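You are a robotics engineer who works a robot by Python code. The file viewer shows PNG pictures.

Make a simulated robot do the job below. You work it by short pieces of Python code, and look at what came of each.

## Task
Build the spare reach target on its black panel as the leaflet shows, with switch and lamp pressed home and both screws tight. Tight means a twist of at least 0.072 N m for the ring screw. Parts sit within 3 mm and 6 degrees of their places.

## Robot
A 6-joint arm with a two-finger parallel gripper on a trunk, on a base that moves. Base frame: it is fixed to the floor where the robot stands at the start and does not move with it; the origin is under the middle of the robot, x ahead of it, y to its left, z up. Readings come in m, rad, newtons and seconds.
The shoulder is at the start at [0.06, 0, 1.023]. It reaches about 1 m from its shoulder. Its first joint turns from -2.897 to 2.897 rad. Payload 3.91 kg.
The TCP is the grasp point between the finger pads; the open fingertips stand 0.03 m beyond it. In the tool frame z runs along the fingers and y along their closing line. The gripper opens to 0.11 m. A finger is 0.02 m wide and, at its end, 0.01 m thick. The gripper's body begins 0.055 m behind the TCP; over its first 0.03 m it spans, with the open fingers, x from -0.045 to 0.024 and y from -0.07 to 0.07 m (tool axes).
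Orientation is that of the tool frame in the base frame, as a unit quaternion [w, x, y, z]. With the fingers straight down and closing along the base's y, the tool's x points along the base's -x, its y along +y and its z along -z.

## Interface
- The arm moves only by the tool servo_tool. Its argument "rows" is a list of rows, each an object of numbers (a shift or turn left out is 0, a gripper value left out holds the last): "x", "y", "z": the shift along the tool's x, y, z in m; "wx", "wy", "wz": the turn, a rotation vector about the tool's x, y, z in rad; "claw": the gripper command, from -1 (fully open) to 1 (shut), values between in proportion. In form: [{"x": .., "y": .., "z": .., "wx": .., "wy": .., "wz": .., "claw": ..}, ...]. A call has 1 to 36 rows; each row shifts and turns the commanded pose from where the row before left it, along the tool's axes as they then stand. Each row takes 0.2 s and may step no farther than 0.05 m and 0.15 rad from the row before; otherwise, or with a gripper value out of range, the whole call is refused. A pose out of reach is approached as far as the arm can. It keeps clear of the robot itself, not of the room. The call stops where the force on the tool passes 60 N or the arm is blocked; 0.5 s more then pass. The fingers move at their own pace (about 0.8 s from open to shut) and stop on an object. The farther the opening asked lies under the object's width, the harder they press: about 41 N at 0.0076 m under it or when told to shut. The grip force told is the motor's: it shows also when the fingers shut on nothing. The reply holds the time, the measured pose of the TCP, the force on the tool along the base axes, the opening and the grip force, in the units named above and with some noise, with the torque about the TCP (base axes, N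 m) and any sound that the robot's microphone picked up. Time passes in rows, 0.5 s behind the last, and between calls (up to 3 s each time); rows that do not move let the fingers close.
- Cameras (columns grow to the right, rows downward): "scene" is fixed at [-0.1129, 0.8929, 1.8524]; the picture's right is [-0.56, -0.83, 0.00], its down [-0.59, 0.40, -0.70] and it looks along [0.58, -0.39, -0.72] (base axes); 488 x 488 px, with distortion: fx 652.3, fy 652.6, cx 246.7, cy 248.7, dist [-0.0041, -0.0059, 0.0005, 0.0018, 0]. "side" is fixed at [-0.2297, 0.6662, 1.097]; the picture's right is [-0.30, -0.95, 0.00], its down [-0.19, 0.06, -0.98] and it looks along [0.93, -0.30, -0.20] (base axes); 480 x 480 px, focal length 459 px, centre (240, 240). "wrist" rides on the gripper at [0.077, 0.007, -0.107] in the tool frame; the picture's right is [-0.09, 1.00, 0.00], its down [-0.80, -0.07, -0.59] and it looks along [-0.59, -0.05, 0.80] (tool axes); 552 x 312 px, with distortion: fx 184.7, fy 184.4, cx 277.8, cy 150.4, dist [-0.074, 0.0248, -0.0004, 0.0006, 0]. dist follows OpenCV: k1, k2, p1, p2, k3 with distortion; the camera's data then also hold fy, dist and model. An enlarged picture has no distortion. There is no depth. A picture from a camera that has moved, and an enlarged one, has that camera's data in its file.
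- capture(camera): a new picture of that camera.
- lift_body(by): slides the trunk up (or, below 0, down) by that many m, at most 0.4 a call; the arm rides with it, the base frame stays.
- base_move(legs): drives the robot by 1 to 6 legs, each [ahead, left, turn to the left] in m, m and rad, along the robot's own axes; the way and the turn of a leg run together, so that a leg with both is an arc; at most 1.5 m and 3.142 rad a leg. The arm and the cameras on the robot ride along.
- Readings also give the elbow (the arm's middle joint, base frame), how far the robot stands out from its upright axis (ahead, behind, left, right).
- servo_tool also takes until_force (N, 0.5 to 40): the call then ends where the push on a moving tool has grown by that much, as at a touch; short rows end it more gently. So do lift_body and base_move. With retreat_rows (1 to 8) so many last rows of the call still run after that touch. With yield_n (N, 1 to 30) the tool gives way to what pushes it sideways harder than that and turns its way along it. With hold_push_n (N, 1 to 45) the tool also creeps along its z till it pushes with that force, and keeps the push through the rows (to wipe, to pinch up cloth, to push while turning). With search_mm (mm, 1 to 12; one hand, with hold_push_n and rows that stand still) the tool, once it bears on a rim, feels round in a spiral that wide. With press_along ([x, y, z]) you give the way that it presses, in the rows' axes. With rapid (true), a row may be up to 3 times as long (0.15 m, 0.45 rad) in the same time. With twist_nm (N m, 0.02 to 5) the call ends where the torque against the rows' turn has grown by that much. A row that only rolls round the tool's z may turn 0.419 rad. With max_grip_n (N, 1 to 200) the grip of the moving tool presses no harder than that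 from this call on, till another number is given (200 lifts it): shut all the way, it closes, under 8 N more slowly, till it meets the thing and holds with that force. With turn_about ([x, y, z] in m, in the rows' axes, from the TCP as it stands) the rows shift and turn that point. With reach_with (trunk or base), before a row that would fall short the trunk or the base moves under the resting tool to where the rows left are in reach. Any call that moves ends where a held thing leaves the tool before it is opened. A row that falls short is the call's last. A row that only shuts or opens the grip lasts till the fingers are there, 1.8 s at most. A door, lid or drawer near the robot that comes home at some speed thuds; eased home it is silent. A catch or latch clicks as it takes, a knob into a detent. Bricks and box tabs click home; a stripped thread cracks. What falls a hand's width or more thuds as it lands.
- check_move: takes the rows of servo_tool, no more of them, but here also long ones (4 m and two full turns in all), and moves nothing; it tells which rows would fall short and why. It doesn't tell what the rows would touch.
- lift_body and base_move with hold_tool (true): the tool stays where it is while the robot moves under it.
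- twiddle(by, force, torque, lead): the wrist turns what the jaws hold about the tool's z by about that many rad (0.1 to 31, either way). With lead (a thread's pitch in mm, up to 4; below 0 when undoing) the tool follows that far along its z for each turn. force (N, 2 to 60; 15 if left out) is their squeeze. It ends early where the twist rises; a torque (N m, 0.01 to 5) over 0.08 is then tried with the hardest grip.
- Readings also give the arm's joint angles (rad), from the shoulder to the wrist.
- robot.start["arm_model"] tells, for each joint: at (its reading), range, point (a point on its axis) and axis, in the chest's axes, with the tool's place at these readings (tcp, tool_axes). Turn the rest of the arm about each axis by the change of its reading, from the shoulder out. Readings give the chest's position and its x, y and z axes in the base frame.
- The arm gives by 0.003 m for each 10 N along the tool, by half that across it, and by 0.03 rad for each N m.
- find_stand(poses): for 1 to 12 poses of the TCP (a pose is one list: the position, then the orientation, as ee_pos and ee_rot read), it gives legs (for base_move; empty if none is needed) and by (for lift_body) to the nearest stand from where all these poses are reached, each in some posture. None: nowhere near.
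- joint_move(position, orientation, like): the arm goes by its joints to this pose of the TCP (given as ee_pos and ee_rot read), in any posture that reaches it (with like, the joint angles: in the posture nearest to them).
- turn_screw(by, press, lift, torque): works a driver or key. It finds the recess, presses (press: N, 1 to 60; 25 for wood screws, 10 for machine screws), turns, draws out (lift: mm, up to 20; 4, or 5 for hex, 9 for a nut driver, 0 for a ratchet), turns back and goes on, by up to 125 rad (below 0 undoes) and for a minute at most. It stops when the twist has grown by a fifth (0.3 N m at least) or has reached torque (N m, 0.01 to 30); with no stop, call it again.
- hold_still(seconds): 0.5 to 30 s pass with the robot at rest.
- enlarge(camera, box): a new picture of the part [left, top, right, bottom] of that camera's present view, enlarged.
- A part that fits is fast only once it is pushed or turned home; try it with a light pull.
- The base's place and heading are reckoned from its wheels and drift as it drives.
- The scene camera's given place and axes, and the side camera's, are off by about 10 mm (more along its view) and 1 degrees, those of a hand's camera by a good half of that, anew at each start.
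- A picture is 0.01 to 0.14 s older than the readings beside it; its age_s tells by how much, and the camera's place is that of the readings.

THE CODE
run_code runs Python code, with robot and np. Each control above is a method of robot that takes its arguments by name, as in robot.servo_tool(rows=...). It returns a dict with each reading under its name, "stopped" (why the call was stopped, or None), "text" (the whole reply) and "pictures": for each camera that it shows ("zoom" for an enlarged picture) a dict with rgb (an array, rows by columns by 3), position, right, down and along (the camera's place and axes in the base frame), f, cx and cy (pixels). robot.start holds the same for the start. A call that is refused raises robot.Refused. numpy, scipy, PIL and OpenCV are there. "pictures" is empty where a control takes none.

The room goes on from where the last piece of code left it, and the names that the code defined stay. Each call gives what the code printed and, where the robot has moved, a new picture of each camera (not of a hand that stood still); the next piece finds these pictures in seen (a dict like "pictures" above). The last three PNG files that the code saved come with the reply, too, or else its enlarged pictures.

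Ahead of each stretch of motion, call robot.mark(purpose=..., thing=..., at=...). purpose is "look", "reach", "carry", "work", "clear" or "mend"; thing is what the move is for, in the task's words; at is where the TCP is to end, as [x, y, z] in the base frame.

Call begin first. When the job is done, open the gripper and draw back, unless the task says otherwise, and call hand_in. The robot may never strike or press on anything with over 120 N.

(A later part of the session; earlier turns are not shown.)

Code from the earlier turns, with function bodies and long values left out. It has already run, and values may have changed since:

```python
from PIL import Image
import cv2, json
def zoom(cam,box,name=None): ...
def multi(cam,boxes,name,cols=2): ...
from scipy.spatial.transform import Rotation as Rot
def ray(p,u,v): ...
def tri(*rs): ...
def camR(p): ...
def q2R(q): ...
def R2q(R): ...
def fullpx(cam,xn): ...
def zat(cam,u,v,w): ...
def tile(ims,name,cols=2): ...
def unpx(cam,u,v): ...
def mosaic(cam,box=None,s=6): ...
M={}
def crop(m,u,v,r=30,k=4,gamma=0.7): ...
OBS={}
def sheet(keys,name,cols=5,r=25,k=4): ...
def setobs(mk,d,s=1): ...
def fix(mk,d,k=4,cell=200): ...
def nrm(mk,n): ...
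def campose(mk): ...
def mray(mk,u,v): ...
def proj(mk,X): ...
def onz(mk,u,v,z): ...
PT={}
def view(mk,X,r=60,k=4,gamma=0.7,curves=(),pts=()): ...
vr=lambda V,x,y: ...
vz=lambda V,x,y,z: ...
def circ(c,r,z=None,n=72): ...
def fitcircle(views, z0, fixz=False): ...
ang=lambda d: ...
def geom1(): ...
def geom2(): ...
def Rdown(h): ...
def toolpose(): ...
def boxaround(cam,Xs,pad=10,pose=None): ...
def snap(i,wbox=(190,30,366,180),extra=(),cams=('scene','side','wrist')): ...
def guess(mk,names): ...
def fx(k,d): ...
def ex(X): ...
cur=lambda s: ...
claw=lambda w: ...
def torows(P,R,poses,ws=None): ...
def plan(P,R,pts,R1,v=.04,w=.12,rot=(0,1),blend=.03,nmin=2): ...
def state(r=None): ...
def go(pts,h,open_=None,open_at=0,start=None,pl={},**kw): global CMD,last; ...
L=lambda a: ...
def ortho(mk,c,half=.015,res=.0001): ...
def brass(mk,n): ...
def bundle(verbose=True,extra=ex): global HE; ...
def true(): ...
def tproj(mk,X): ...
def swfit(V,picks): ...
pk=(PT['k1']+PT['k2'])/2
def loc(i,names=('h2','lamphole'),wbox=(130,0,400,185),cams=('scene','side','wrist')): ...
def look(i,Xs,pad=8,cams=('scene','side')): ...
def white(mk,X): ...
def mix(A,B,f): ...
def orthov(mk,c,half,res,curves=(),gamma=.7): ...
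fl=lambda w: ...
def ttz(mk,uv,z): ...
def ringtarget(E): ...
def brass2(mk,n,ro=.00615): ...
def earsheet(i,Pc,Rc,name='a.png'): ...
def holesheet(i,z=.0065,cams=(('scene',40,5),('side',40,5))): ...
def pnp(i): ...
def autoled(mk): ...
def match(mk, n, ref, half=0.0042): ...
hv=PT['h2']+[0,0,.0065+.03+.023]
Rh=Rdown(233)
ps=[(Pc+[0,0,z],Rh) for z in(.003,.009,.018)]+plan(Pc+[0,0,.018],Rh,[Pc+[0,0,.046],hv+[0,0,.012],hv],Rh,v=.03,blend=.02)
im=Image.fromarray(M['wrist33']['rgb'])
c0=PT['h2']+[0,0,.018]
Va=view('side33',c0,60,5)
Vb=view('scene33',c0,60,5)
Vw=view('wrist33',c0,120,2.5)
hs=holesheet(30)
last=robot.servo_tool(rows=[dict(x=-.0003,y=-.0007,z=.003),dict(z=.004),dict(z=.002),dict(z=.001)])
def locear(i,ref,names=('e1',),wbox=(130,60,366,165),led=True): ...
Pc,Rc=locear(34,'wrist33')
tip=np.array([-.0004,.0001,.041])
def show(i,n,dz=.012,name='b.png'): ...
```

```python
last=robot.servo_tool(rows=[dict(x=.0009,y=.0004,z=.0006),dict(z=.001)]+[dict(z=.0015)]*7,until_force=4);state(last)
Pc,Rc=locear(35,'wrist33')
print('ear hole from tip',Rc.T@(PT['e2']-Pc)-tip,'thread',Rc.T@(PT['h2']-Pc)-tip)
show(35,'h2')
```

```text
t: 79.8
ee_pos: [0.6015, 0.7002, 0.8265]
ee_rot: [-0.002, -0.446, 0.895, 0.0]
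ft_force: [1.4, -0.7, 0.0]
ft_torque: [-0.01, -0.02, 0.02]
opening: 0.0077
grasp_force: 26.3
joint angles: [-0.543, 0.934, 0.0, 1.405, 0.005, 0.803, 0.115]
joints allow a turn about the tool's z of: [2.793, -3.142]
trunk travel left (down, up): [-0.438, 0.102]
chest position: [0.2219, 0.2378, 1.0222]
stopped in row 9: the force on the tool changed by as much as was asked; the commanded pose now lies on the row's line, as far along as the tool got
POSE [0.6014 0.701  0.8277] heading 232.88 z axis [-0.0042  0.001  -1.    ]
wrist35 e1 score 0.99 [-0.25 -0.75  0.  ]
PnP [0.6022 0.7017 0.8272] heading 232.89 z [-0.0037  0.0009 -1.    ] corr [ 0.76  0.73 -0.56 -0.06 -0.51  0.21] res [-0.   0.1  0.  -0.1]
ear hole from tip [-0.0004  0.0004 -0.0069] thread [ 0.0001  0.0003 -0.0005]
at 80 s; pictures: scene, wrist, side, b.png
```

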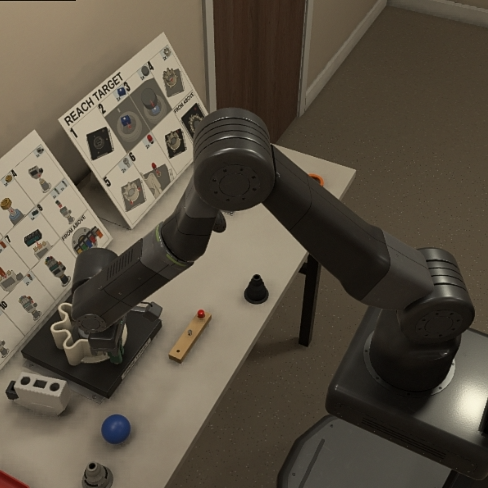

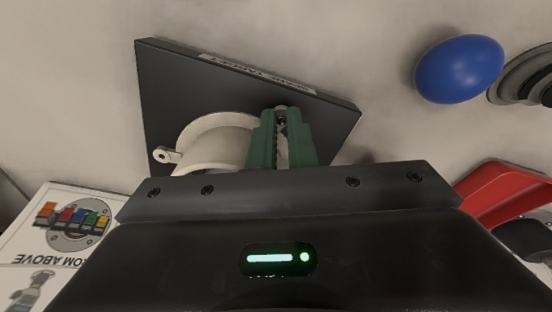

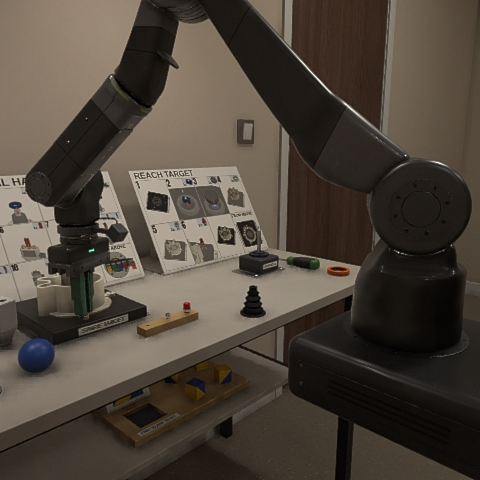

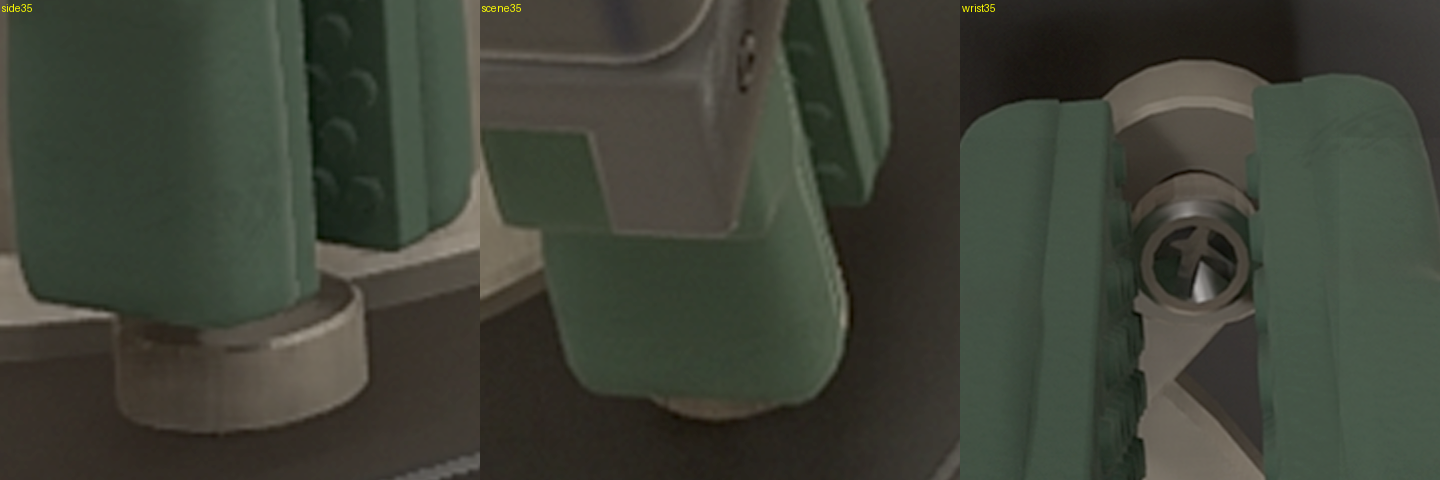

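```python
robot.mark(purpose='work',thing='first ring screw',at=L(PT['h2']+[0,0,.037]))
last=robot.twiddle(by=6.28,force=15,lead=0.8);state(last)
P,R=snap(36,wbox=(100,20,420,185))
im=Image.fromarray(M['wrist36']['rgb']);im.resize((im.width//2,im.height//2),Image.LANCZOS).save('a.png')
show(36,'h2')
```

```text
t: 96.3
ee_pos: [0.6013, 0.7013, 0.8264]
ee_rot: [0.001, -0.446, 0.895, -0.001]
ft_force: [-0.4, 0.2, 0.5]
mean force: [-0.28, 0.41, 0.03]
ft_torque: [-0.01, 0.0, 0.02]
opening: 0.0149
grasp_force: 0.1
joint angles: [-0.546, 0.935, 0.0, 1.407, -0.005, 0.796, 0.122]
trunk travel left (down, up): [-0.438, 0.102]
chest position: [0.2218, 0.2379, 1.0222]
fingers rolled: 6.283
strokes: 4
POSE [0.6021 0.7024 0.8277] heading 233.13 z axis [ 0.004   0.0005 -1.    ]
at 96 s; pictures: scene, wrist, side, a.png, b.png
```

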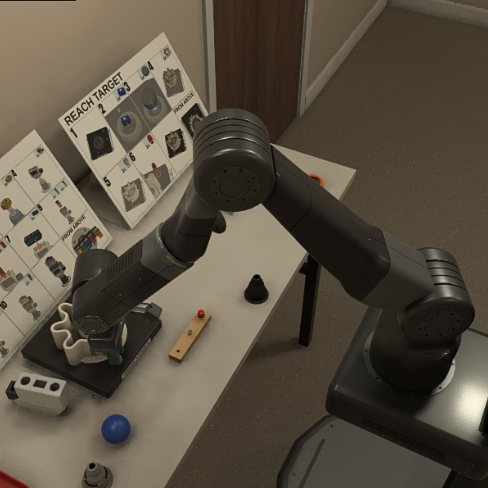

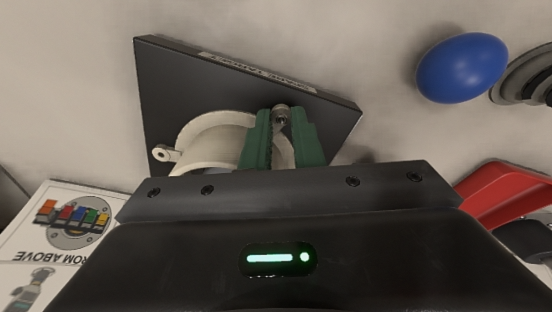

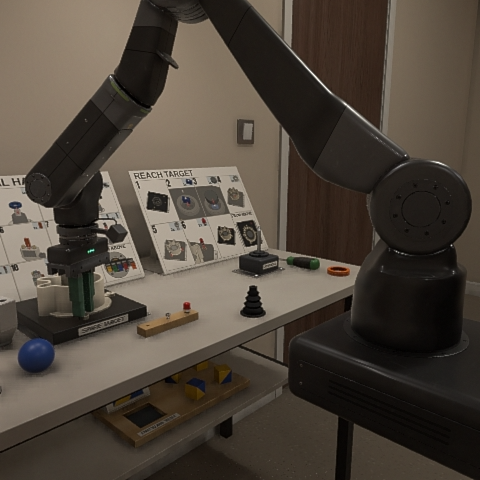

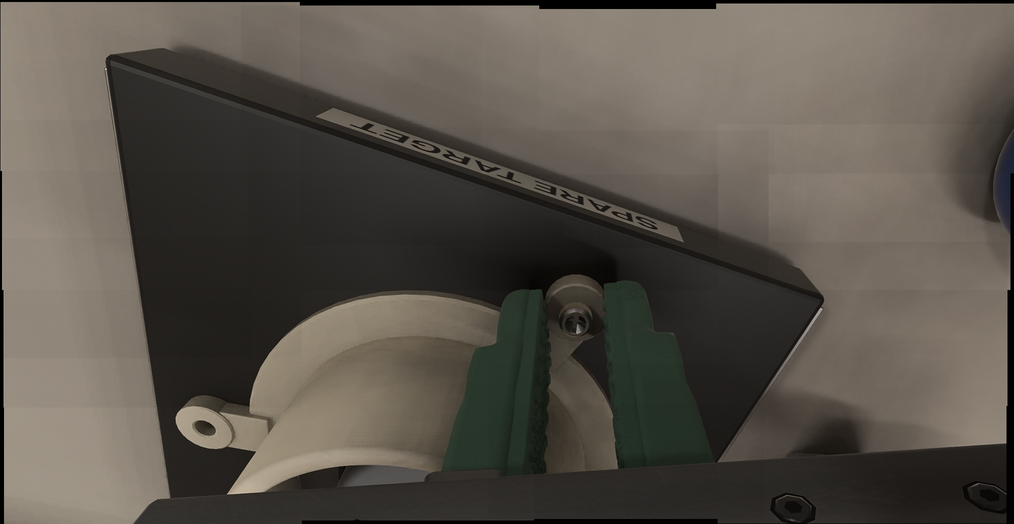

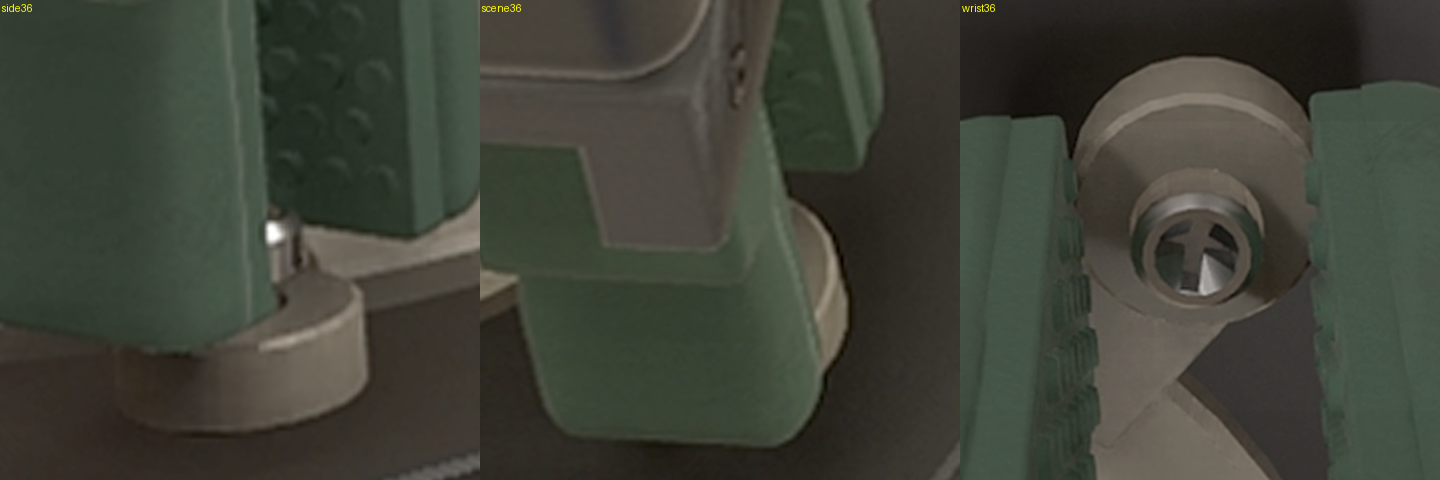

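```python
autoled('side36');match('wrist36','e1','wrist33',.008);Pc,Rc=pnp(36)
def headview(i,n,z):
    X=PT[n]+[0,0,z];cs=[circ(X,.0036),circ(PT[n]+[0,0,.0065],.0085)]
    return [view('wrist%s'%i,X,80,3,.55,curves=cs),view('side%s'%i,X-[0,0,.003],40,6,.6,curves=cs+[circ(X-[0,0,.0046],.00455)])]
hv35=headview(35,'h2',.015);hv36=headview(36,'h2',.0142);tile(hv35+hv36,'a.png')
print('tips above ear',Pc[2]-.03-PT['h2'][2]-.0065,Rc.T@(PT['h2']+[0,0,.012]-Pc))
tile(holesheet(36)[:2]+holesheet(35)[:2],'b.png',4)
```

```text
wrist36 e1 score 1.00 [ 0.65 -0.25  0.  ]
PnP [0.6026 0.7027 0.8267] heading 233.11 z [ 0.0045  0.0001 -1.    ] corr [ 0.43  0.34 -1.02 -0.45 -0.44 -0.35] res [-0.1  0.   0.1 -0.1]
tips above ear 0.0035171549561816067 [0.0009 0.0003 0.028 ]
at 96 s; pictures: a.png, b.png
```

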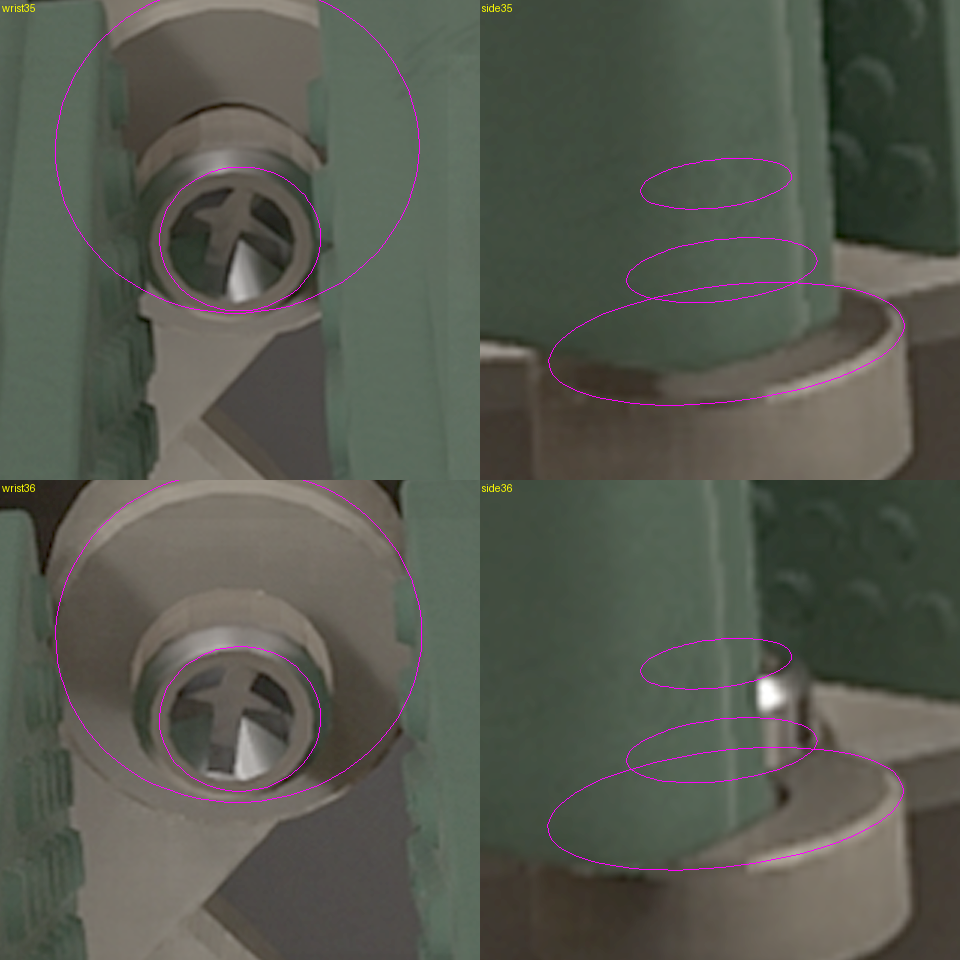

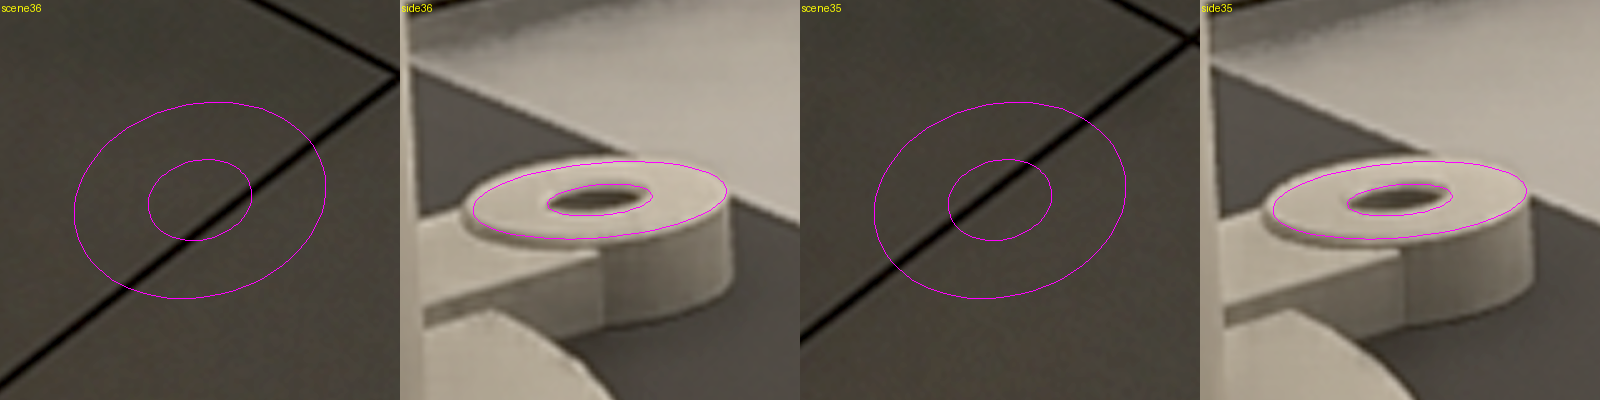

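```python
last=robot.twiddle(by=26.7,force=15,torque=0.08,lead=0.8);state(last)
Pc,Rc=locear(37,'wrist33')
print('tips above ear',Pc[2]-.03-PT['h2'][2]-.0065,Rc.T@(PT['h2']+[0,0,.009]-Pc))
tile(headview(37,'h2',.0111),'a.png')
```

```text
t: 160.1
ee_pos: [0.6043, 0.7015, 0.8248]
ee_rot: [-0.003, -0.462, 0.887, -0.006]
ft_force: [-0.1, 0.6, 0.0]
mean force: [0.83, 0.59, -0.69]
ft_torque: [-0.02, -0.01, 0.01]
opening: 0.0148
grasp_force: 0.0
joint angles: [-0.546, 0.942, 0.0, 1.396, -0.01, 0.813, 0.091]
trunk travel left (down, up): [-0.438, 0.102]
chest position: [0.2218, 0.2379, 1.0222]
fingers rolled: 26.128
strokes: 11
POSE [0.6028 0.7032 0.826 ] heading 235.14 z axis [ 0.0019 -0.0135 -0.9999]
wrist37 e1 score 0.99 [-0.65  0.5   0.  ]
PnP [0.6041 0.7028 0.8253] heading 235.14 z [ 0.0027 -0.0137 -0.9999] corr [ 1.29 -0.47 -0.72 -0.22 -0.78 -0.02] res [-0.1  0.1  0.  -0.2]
tips above ear 0.002063730244407597 [0.0014 0.0018 0.0296]
at 160 s; pictures: scene, wrist, side, a.png
```

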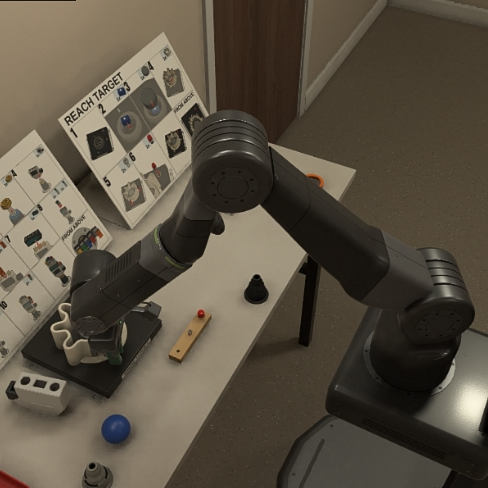

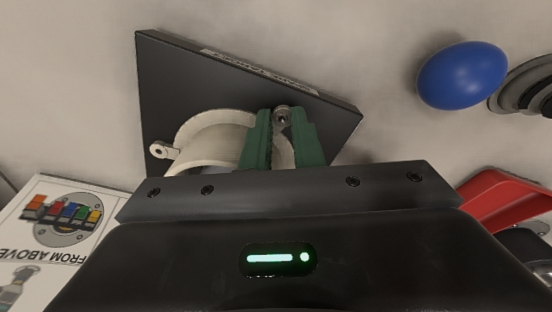

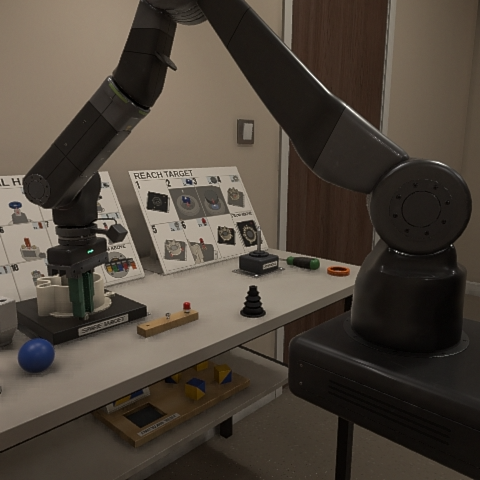

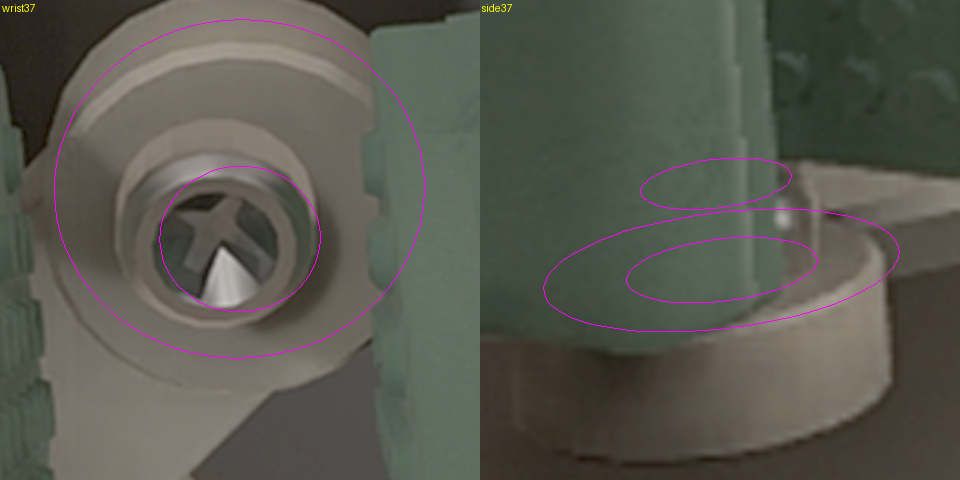

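```python
print(last['text'])
# re-anchor on the panel itself: label corners and panel corners as seen in the located picture 36
Vq=view('wrist36',(220,120),60,4);Vr=view('wrist36',(1640,600),60,4);Vs=view('wrist36',(634,233),60,4);Vt=view('wrist36',(1366,482),60,4)
tile([Vq,Vr,Vs,Vt],'a.png',4)
look('37b',list(circ(pk,.1))+list(circ(pk+[0,0,.055],.08)))
tile(holesheet('37b'),'b.png',4)
tile([view('side37b',pk+[0,0,.02],300,1.5),view('scene37b',pk+[0,0,.02],300,1.5)],'c.png')
```

```text
t: 160.1
ee_pos: [0.6043, 0.7015, 0.8248]
ee_rot: [-0.003, -0.462, 0.887, -0.006]
ft_force: [-0.1, 0.6, 0.0]
mean force: [0.83, 0.59, -0.69]
ft_torque: [-0.02, -0.01, 0.01]
opening: 0.0148
grasp_force: 0.0
joint angles: [-0.546, 0.942, 0.0, 1.396, -0.01, 0.813, 0.091]
elbow: [0.4322, 0.5425, 1.3174]
trunk travel left (down, up): [-0.438, 0.102]
robot x, y, heading: [0.2202, 0.2343, 0.502]
stands out: [0.609, 0.28, 0.339, 0.28]
chest position: [0.2218, 0.2379, 1.0222]
chest axes: [[0.8781, 0.4785, -0.0014], [-0.4785, 0.8781, -0.001], [0.0007, 0.0015, 1.0]]
fingers rolled: 26.128
strokes: 11
at 160 s; pictures: a.png, b.png, c.png
```

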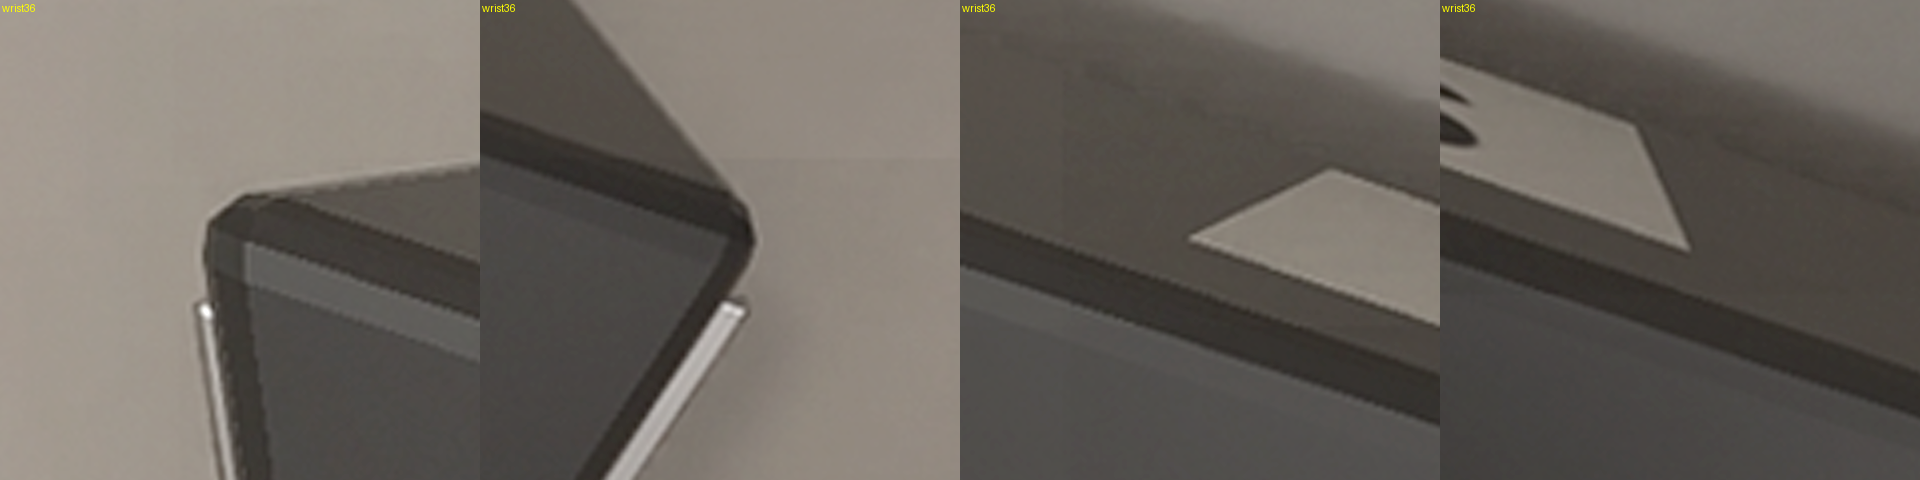

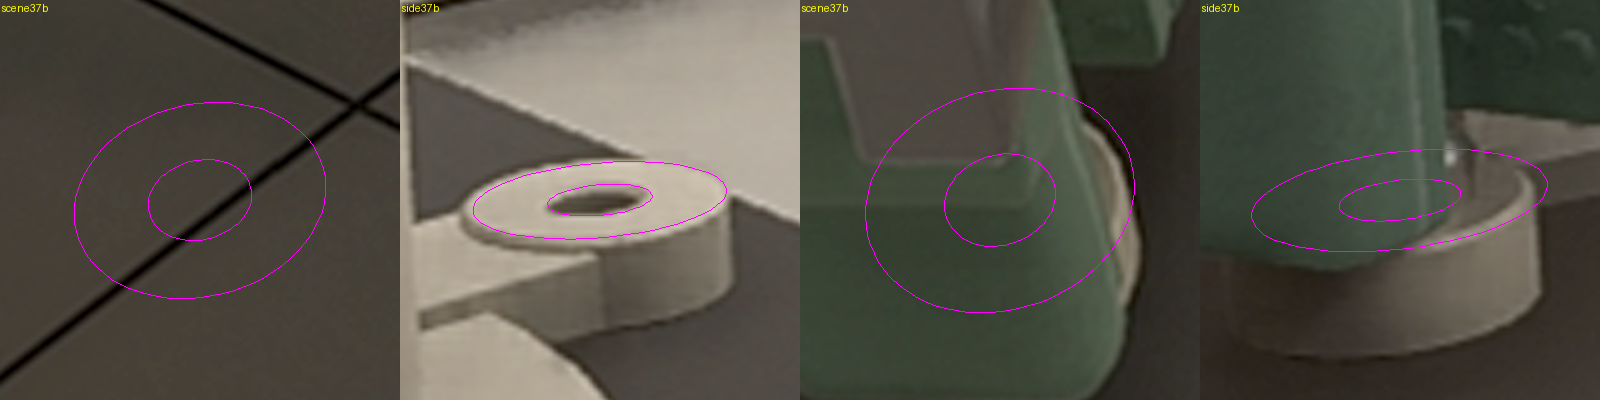

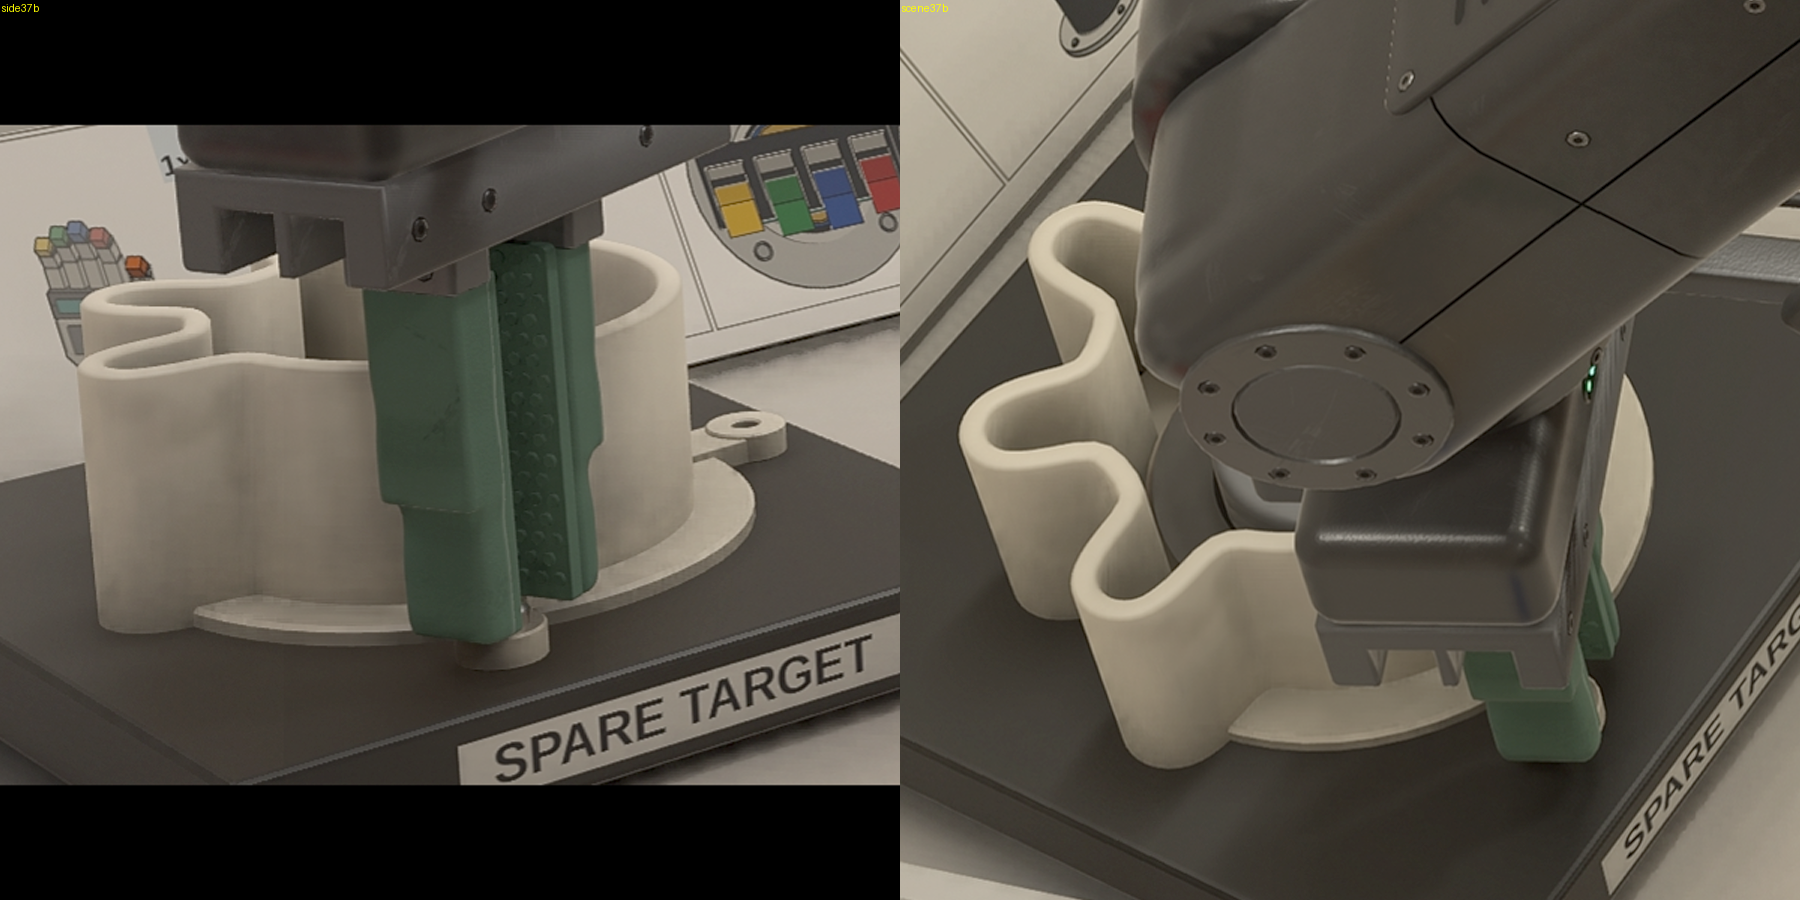

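```python
PT['pcA']=vz(Vq,244,243,.7863);PT['pcB']=vz(Vr,251,234,.7863);l1=vz(Vs,226,239,PT['lab1'][2]);l2=vz(Vt,253,252,PT['lab2'][2]);print((l1-PT['lab1'])*1e3,(l2-PT['lab2'])*1e3)
PT['lA'],PT['lB']=l1,l2
def locp(i,names=('pcA','pcB','lA','lB'),ref='wrist36',wbox=(100,20,420,185),led=True):
    snap(i,wbox=wbox,extra=[PT['h1']+[0,-.015,0]])
    if led: autoled('side%s'%i)
    for n in names: match('wrist%s'%i,n,ref,.005)
    return pnp(i)
Pc,Rc=locp(38)
print('tips above ear',Pc[2]-.03-PT['h2'][2]-.0065,Rc.T@(PT['h2']+[0,0,.009]-Pc))
match('wrist38','e1','wrist33',.008);OBS.pop('wrist38')
tile(headview(38,'h2',.0111),'a.png')
```

```text
[0.1766 0.0824 0.    ] [1.104  0.1792 0.    ]
wrist38 pcA score 0.99 [-0.15  0.2   0.  ]
wrist38 pcB score 0.98 [-0.25  0.9   0.  ]
wrist38 lA score 0.99 [-0.35  0.45  0.  ]
wrist38 lB score 0.99 [-0.3   0.55  0.  ]
PnP [0.6031 0.7028 0.8255] heading 235.20 z [ 0.0025 -0.0135 -0.9999] corr [ 0.31 -0.45 -0.47  0.02 -0.49  1.03] res [ 0.4 -0.1  0.3 -0.5 -1.2  0.1  0.5  0.8 -0.  -0.5]
tips above ear 0.002311302010058975 [0.0009 0.001  0.0298]
wrist38 e1 score 0.99 [-0.75  0.15  0.  ]
at 160 s; pictures: a.png
```

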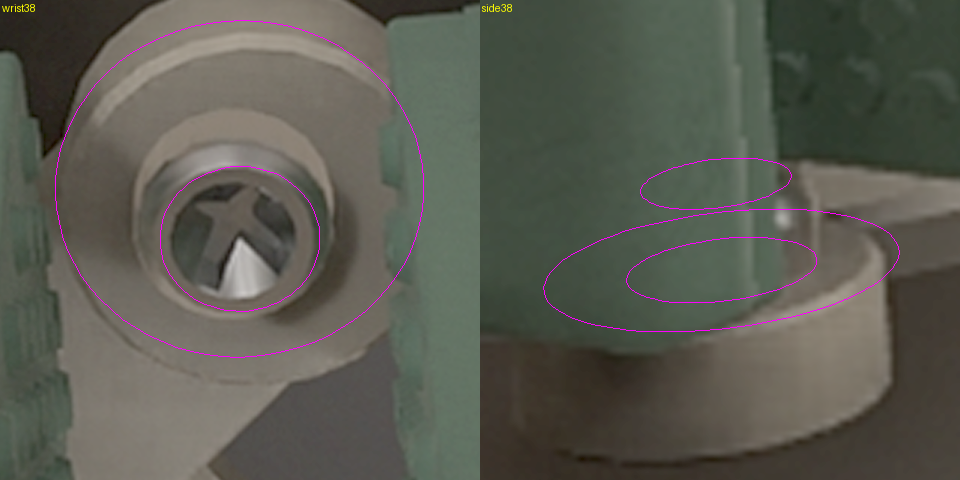

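```python
Rt=Rot.from_rotvec(Rot.from_matrix(Rdown(235.2)@Rc.T).as_rotvec()*.75).as_matrix()@Rc
tp=PT['h2']+[0,0,.0065+.0007]-Rt[:,2]*.03
rows=torows(Pc,Rc,[(tp,Rt)])+[{}];print(rows)
last=robot.servo_tool(rows=rows);state(last)
Pc,Rc=locp(39)
print('tips above ear',Pc[2]-.03-PT['h2'][2]-.0065,Rc.T@(PT['h2']+[0,0,.009]-Pc))
tile(headview(39,'h2',.0111),'a.png')
```

```text
[{'x': 0.0010909640613715507, 'y': 0.0007624345767343654, 'z': 0.0016147850331504532, 'wx': -0.007283390570012971, 'wy': -0.007259053379887565, 'wz': 8.393975194639296e-06}, {}]
t: 160.5
ee_pos: [0.601, 0.6996, 0.8231]
ee_rot: [0.0, -0.463, 0.887, -0.002]
ft_force: [-0.2, -0.2, 0.8]
ft_torque: [0.02, -0.01, 0.04]
opening: 0.0148
grasp_force: 0.0
joint angles: [-0.545, 0.941, 0.0, 1.408, -0.002, 0.796, 0.084]
joints allow a turn about the tool's z of: [2.793, -2.967]
trunk travel left (down, up): [-0.438, 0.102]
chest position: [0.2218, 0.2378, 1.0222]
POSE [0.6014 0.7016 0.8249] heading 235.15 z axis [-0.0011 -0.0019 -1.    ]
wrist39 pcA score 0.99 [ 0.5 -0.4  0. ]
wrist39 pcB score 0.96 [0.1  1.05 0.  ]
wrist39 lA score 0.99 [ 0.5  -0.15  0.  ]
wrist39 lB score 0.99 [0.25 0.6  0.  ]
PnP [0.6013 0.7016 0.8237] heading 235.22 z [-0.0005 -0.0034 -1.    ] corr [-0.14  0.02 -1.18 -1.46 -0.63  1.12] res [-0.4  0.3 -0.2 -0.2  0.3 -0.1  0.2 -0.1  0.1 -0.1]
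tips above ear 0.0005397823244211513 [-0.0009 -0.0002  0.028 ]
at 161 s; pictures: scene, wrist, side, a.png
```

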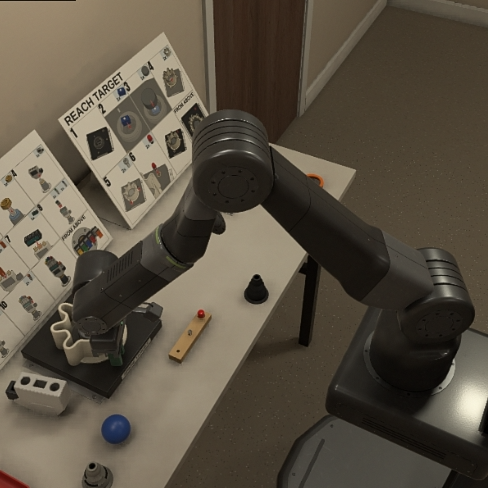

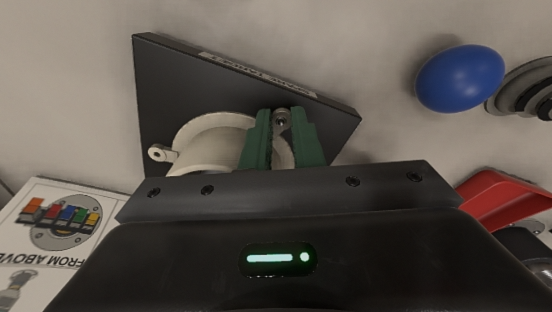

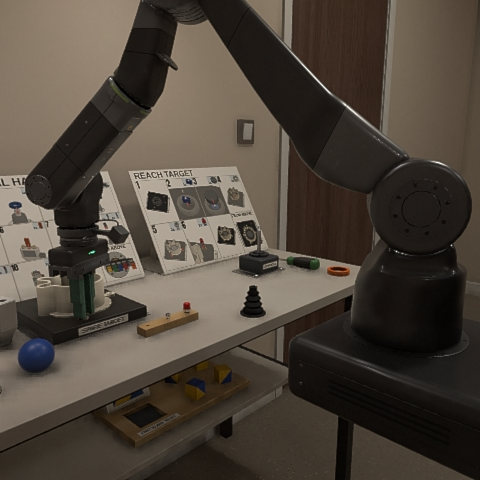

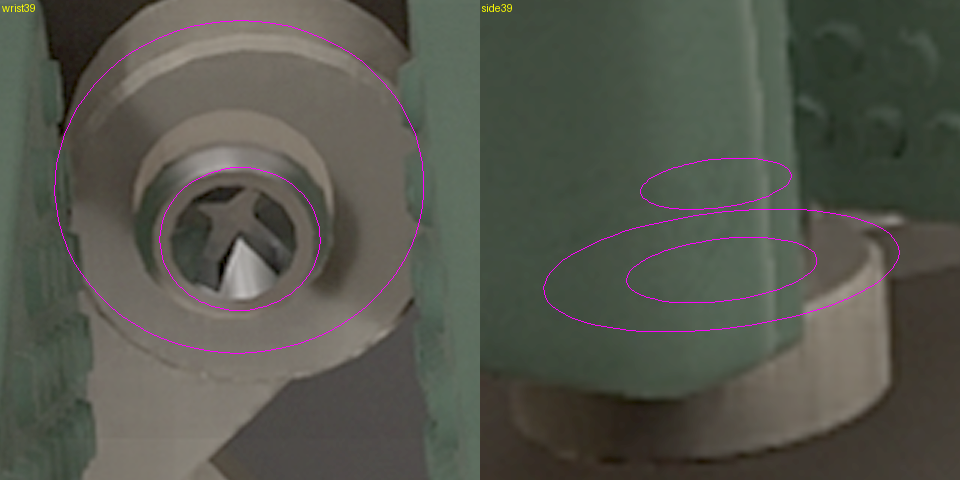

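```python
last=robot.servo_tool(rows=[{'claw':1}],max_grip_n=200);state(last)
last=robot.servo_tool(rows=[dict(wz=.05)]*30,twist_nm=.1,turn_about=[-.0005,0,0]);state(last)
P,R=snap(40,wbox=(190,60,366,160))
tile([view('wrist39',tproj('wrist39',[0,0,.026]),80,3,.55),view('wrist40',tproj('wrist40',[0,0,.026]),80,3,.55),view('side40',PT['h2']+[0,0,.008],40,6,.55)],'a.png',3)
```

```text
t: 161.3
ee_pos: [0.6015, 0.6995, 0.8231]
ee_rot: [-0.001, -0.463, 0.887, -0.002]
ft_force: [2.9, -1.3, -0.8]
mean force: [0.88, -0.22, 0.36]
ft_torque: [-0.02, -0.1, -0.03]
opening: 0.0077
grasp_force: 41.1
joint angles: [-0.545, 0.941, 0.0, 1.407, -0.002, 0.799, 0.082]
joints allow a turn about the tool's z of: [2.793, -2.967]
trunk travel left (down, up): [-0.438, 0.102]
chest position: [0.222, 0.2378, 1.0222]
POSE [0.6016 0.7017 0.8242] heading 235.15 z axis [-0.0032 -0.0037 -1.    ]
t: 163.6
ee_pos: [0.6014, 0.6997, 0.823]
ee_rot: [0.0, -0.374, 0.927, -0.001]
ft_force: [1.7, -1.3, 0.3]
ft_torque: [-0.02, -0.07, 0.02]
opening: 0.0076
grasp_force: 41.1
joint angles: [-0.545, 0.939, 0.0, 1.408, -0.002, 0.794, 0.278]
joints allow a turn about the tool's z of: [2.618, -3.142]
trunk travel left (down, up): [-0.438, 0.102]
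chest position: [0.2219, 0.2378, 1.0221]
stopped in row 6: the torque grew by the amount asked; the commanded pose is now the measured one
POSE [0.6024 0.7011 0.8248] heading 224.04 z axis [-0.0008 -0.0005 -1.    ]
at 164 s; pictures: scene, wrist, side, a.png
```

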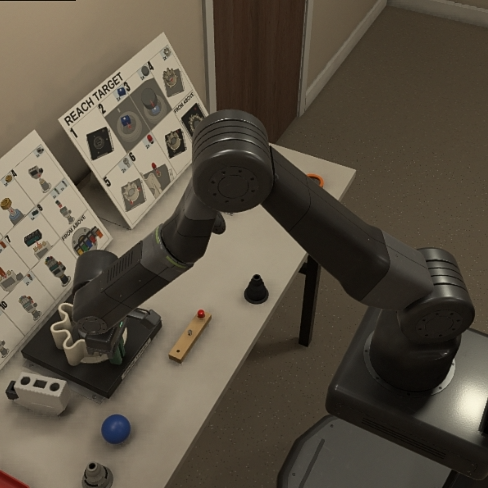

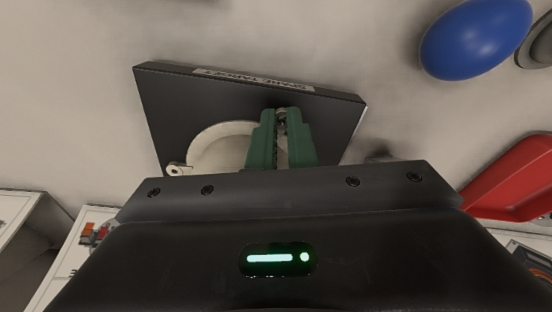

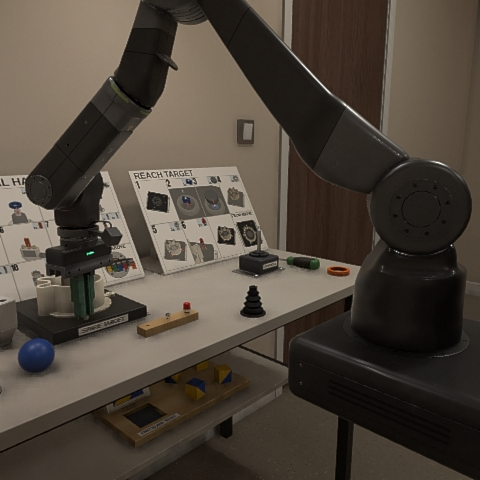

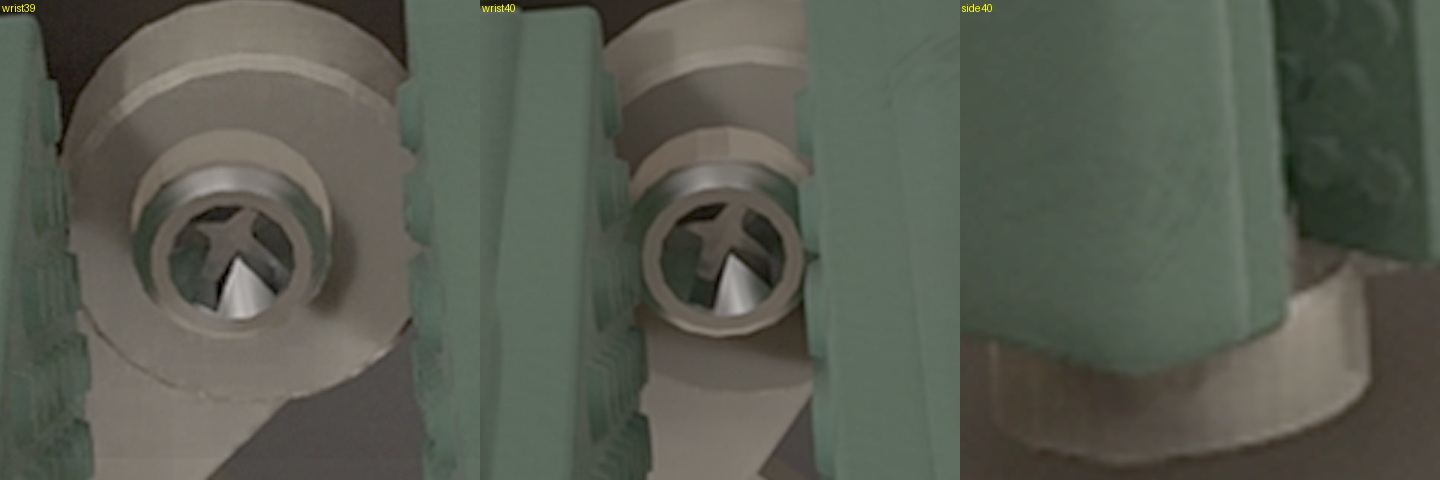

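```python
last=robot.servo_tool(rows=[dict(wz=.02)]*3);state(last)
P,R=snap(41,wbox=(190,60,366,160),cams=('wrist',))
def recess(mk,z=.0258,x0=0,y0=0):
    g=(np.arange(400)-200)*.00003
    X=np.stack([x0-g[:,None]+0*g[None,:],y0+g[None,:]+0*g[:,None],np.full((400,400),z)],-1);uv=tproj(mk,X).astype(np.float32)
    a=cv2.remap(M[mk]['rgb'],uv[...,0],uv[...,1],cv2.INTER_CUBIC);return (255*(a/255.)**.55).astype(np.uint8)
tile([recess('wrist%d'%i) for i in(39,40,41)],'a.png',3)
print(robot.check_move(rows=[{}])['text'])
```

```text
t: 164.5
ee_pos: [0.6013, 0.6998, 0.823]
ee_rot: [-0.001, -0.348, 0.938, -0.002]
ft_force: [1.3, -0.6, 0.1]
ft_torque: [0.01, -0.01, 0.11]
opening: 0.0076
grasp_force: 41.4
joint angles: [-0.546, 0.941, 0.0, 1.407, -0.003, 0.796, 0.335]
joints allow a turn about the tool's z of: [2.618, -3.316]
trunk travel left (down, up): [-0.438, 0.102]
chest position: [0.2219, 0.2378, 1.0222]
POSE [0.6011 0.7016 0.8244] heading 220.86 z axis [-0.0006 -0.0032 -1.    ]
every row is in reach
at 164 s; pictures: scene, wrist, side, a.png
```

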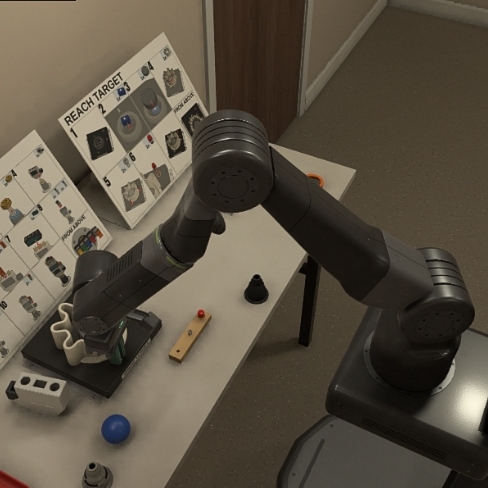

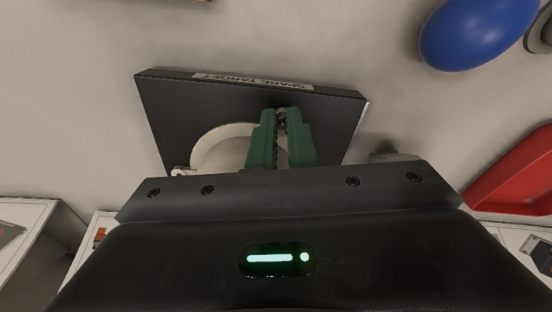

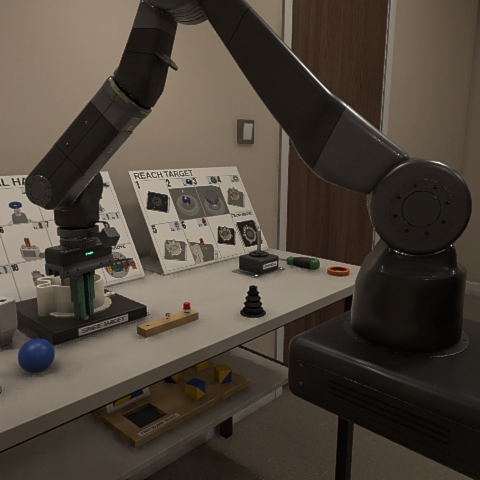

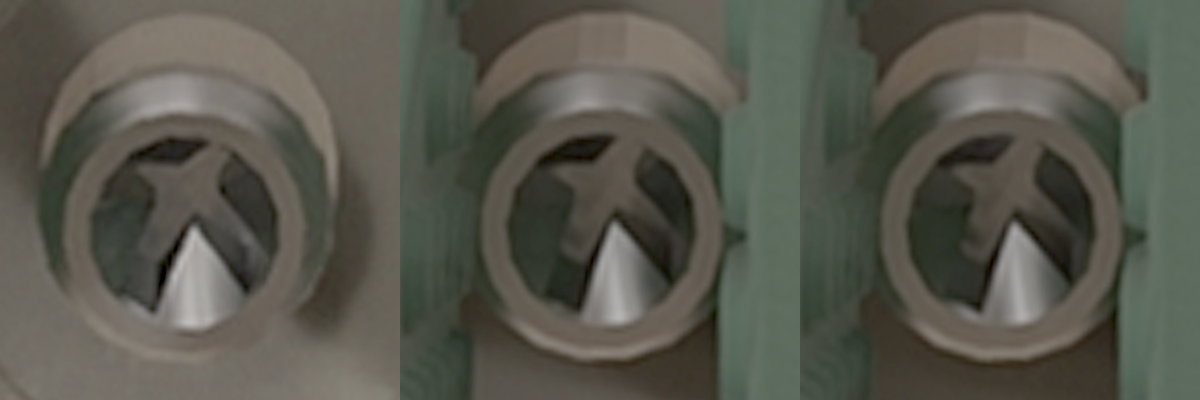

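```python
for k in range(3):
    r=robot.hold_still(seconds=.5);print(r['t'],r['ft_torque'],r['ft_force'],r.get('heard'),r['joint angles'][-1])
```

```text
165.0 [-0.08, -0.05, -0.05] [0.7, -1.6, -0.5] None 0.339
165.5 [0.08, 0.0, 0.02] [1.2, -1.1, 0.4] None 0.339
166.0 [-0.02, -0.04, -0.01] [1.4, -1.2, -0.4] None 0.339
at 166 s; pictures: scene, wrist, side
```

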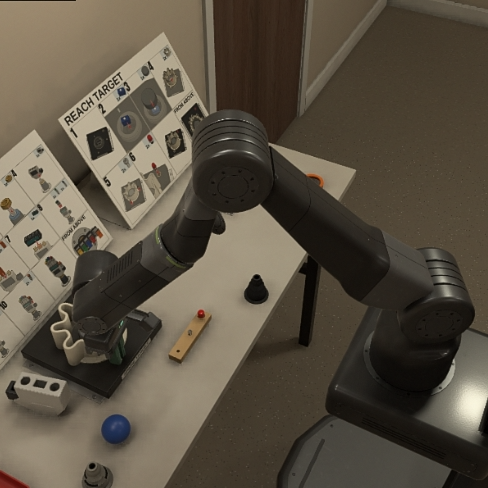

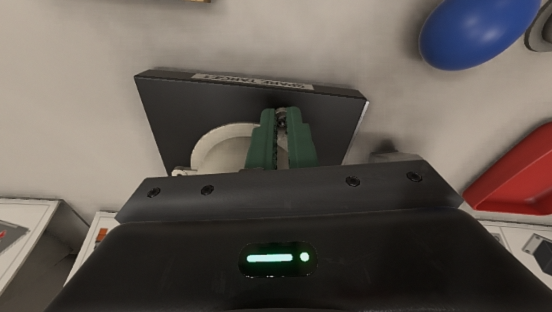

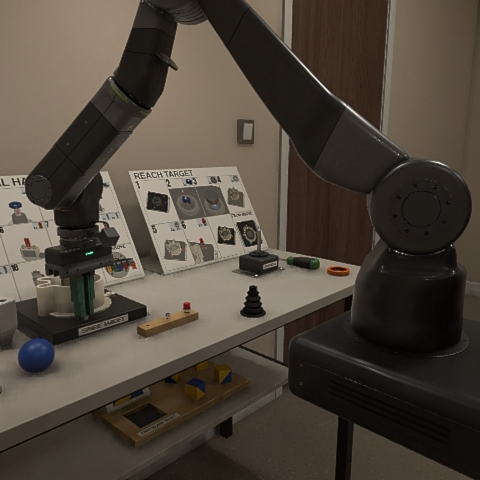

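```python
last=robot.servo_tool(rows=[dict(wz=.025)]*20,twist_nm=.13,turn_about=[-.0005,0,0]);state(last)
P,R=snap(42,wbox=(190,60,366,160),cams=('wrist',))
tile([recess('wrist%d'%i) for i in(40,41,42)],'a.png',3)
```

```text
t: 167.6
ee_pos: [0.6012, 0.6999, 0.823]
ee_rot: [-0.002, -0.31, 0.951, -0.005]
ft_force: [0.7, -1.8, -0.1]
ft_torque: [0.02, -0.09, -0.02]
opening: 0.0076
grasp_force: 41.0
joint angles: [-0.546, 0.941, 0.0, 1.405, -0.005, 0.801, 0.419]
joints allow a turn about the tool's z of: [2.618, -3.316]
trunk travel left (down, up): [-0.438, 0.102]
chest position: [0.2219, 0.2378, 1.0222]
stopped in row 4: the torque grew by the amount asked; the commanded pose is now the measured one
POSE [0.6007 0.7015 0.8238] heading 216.20 z axis [-0.0009 -0.0066 -1.    ]
at 168 s; pictures: scene, wrist, side, a.png
```

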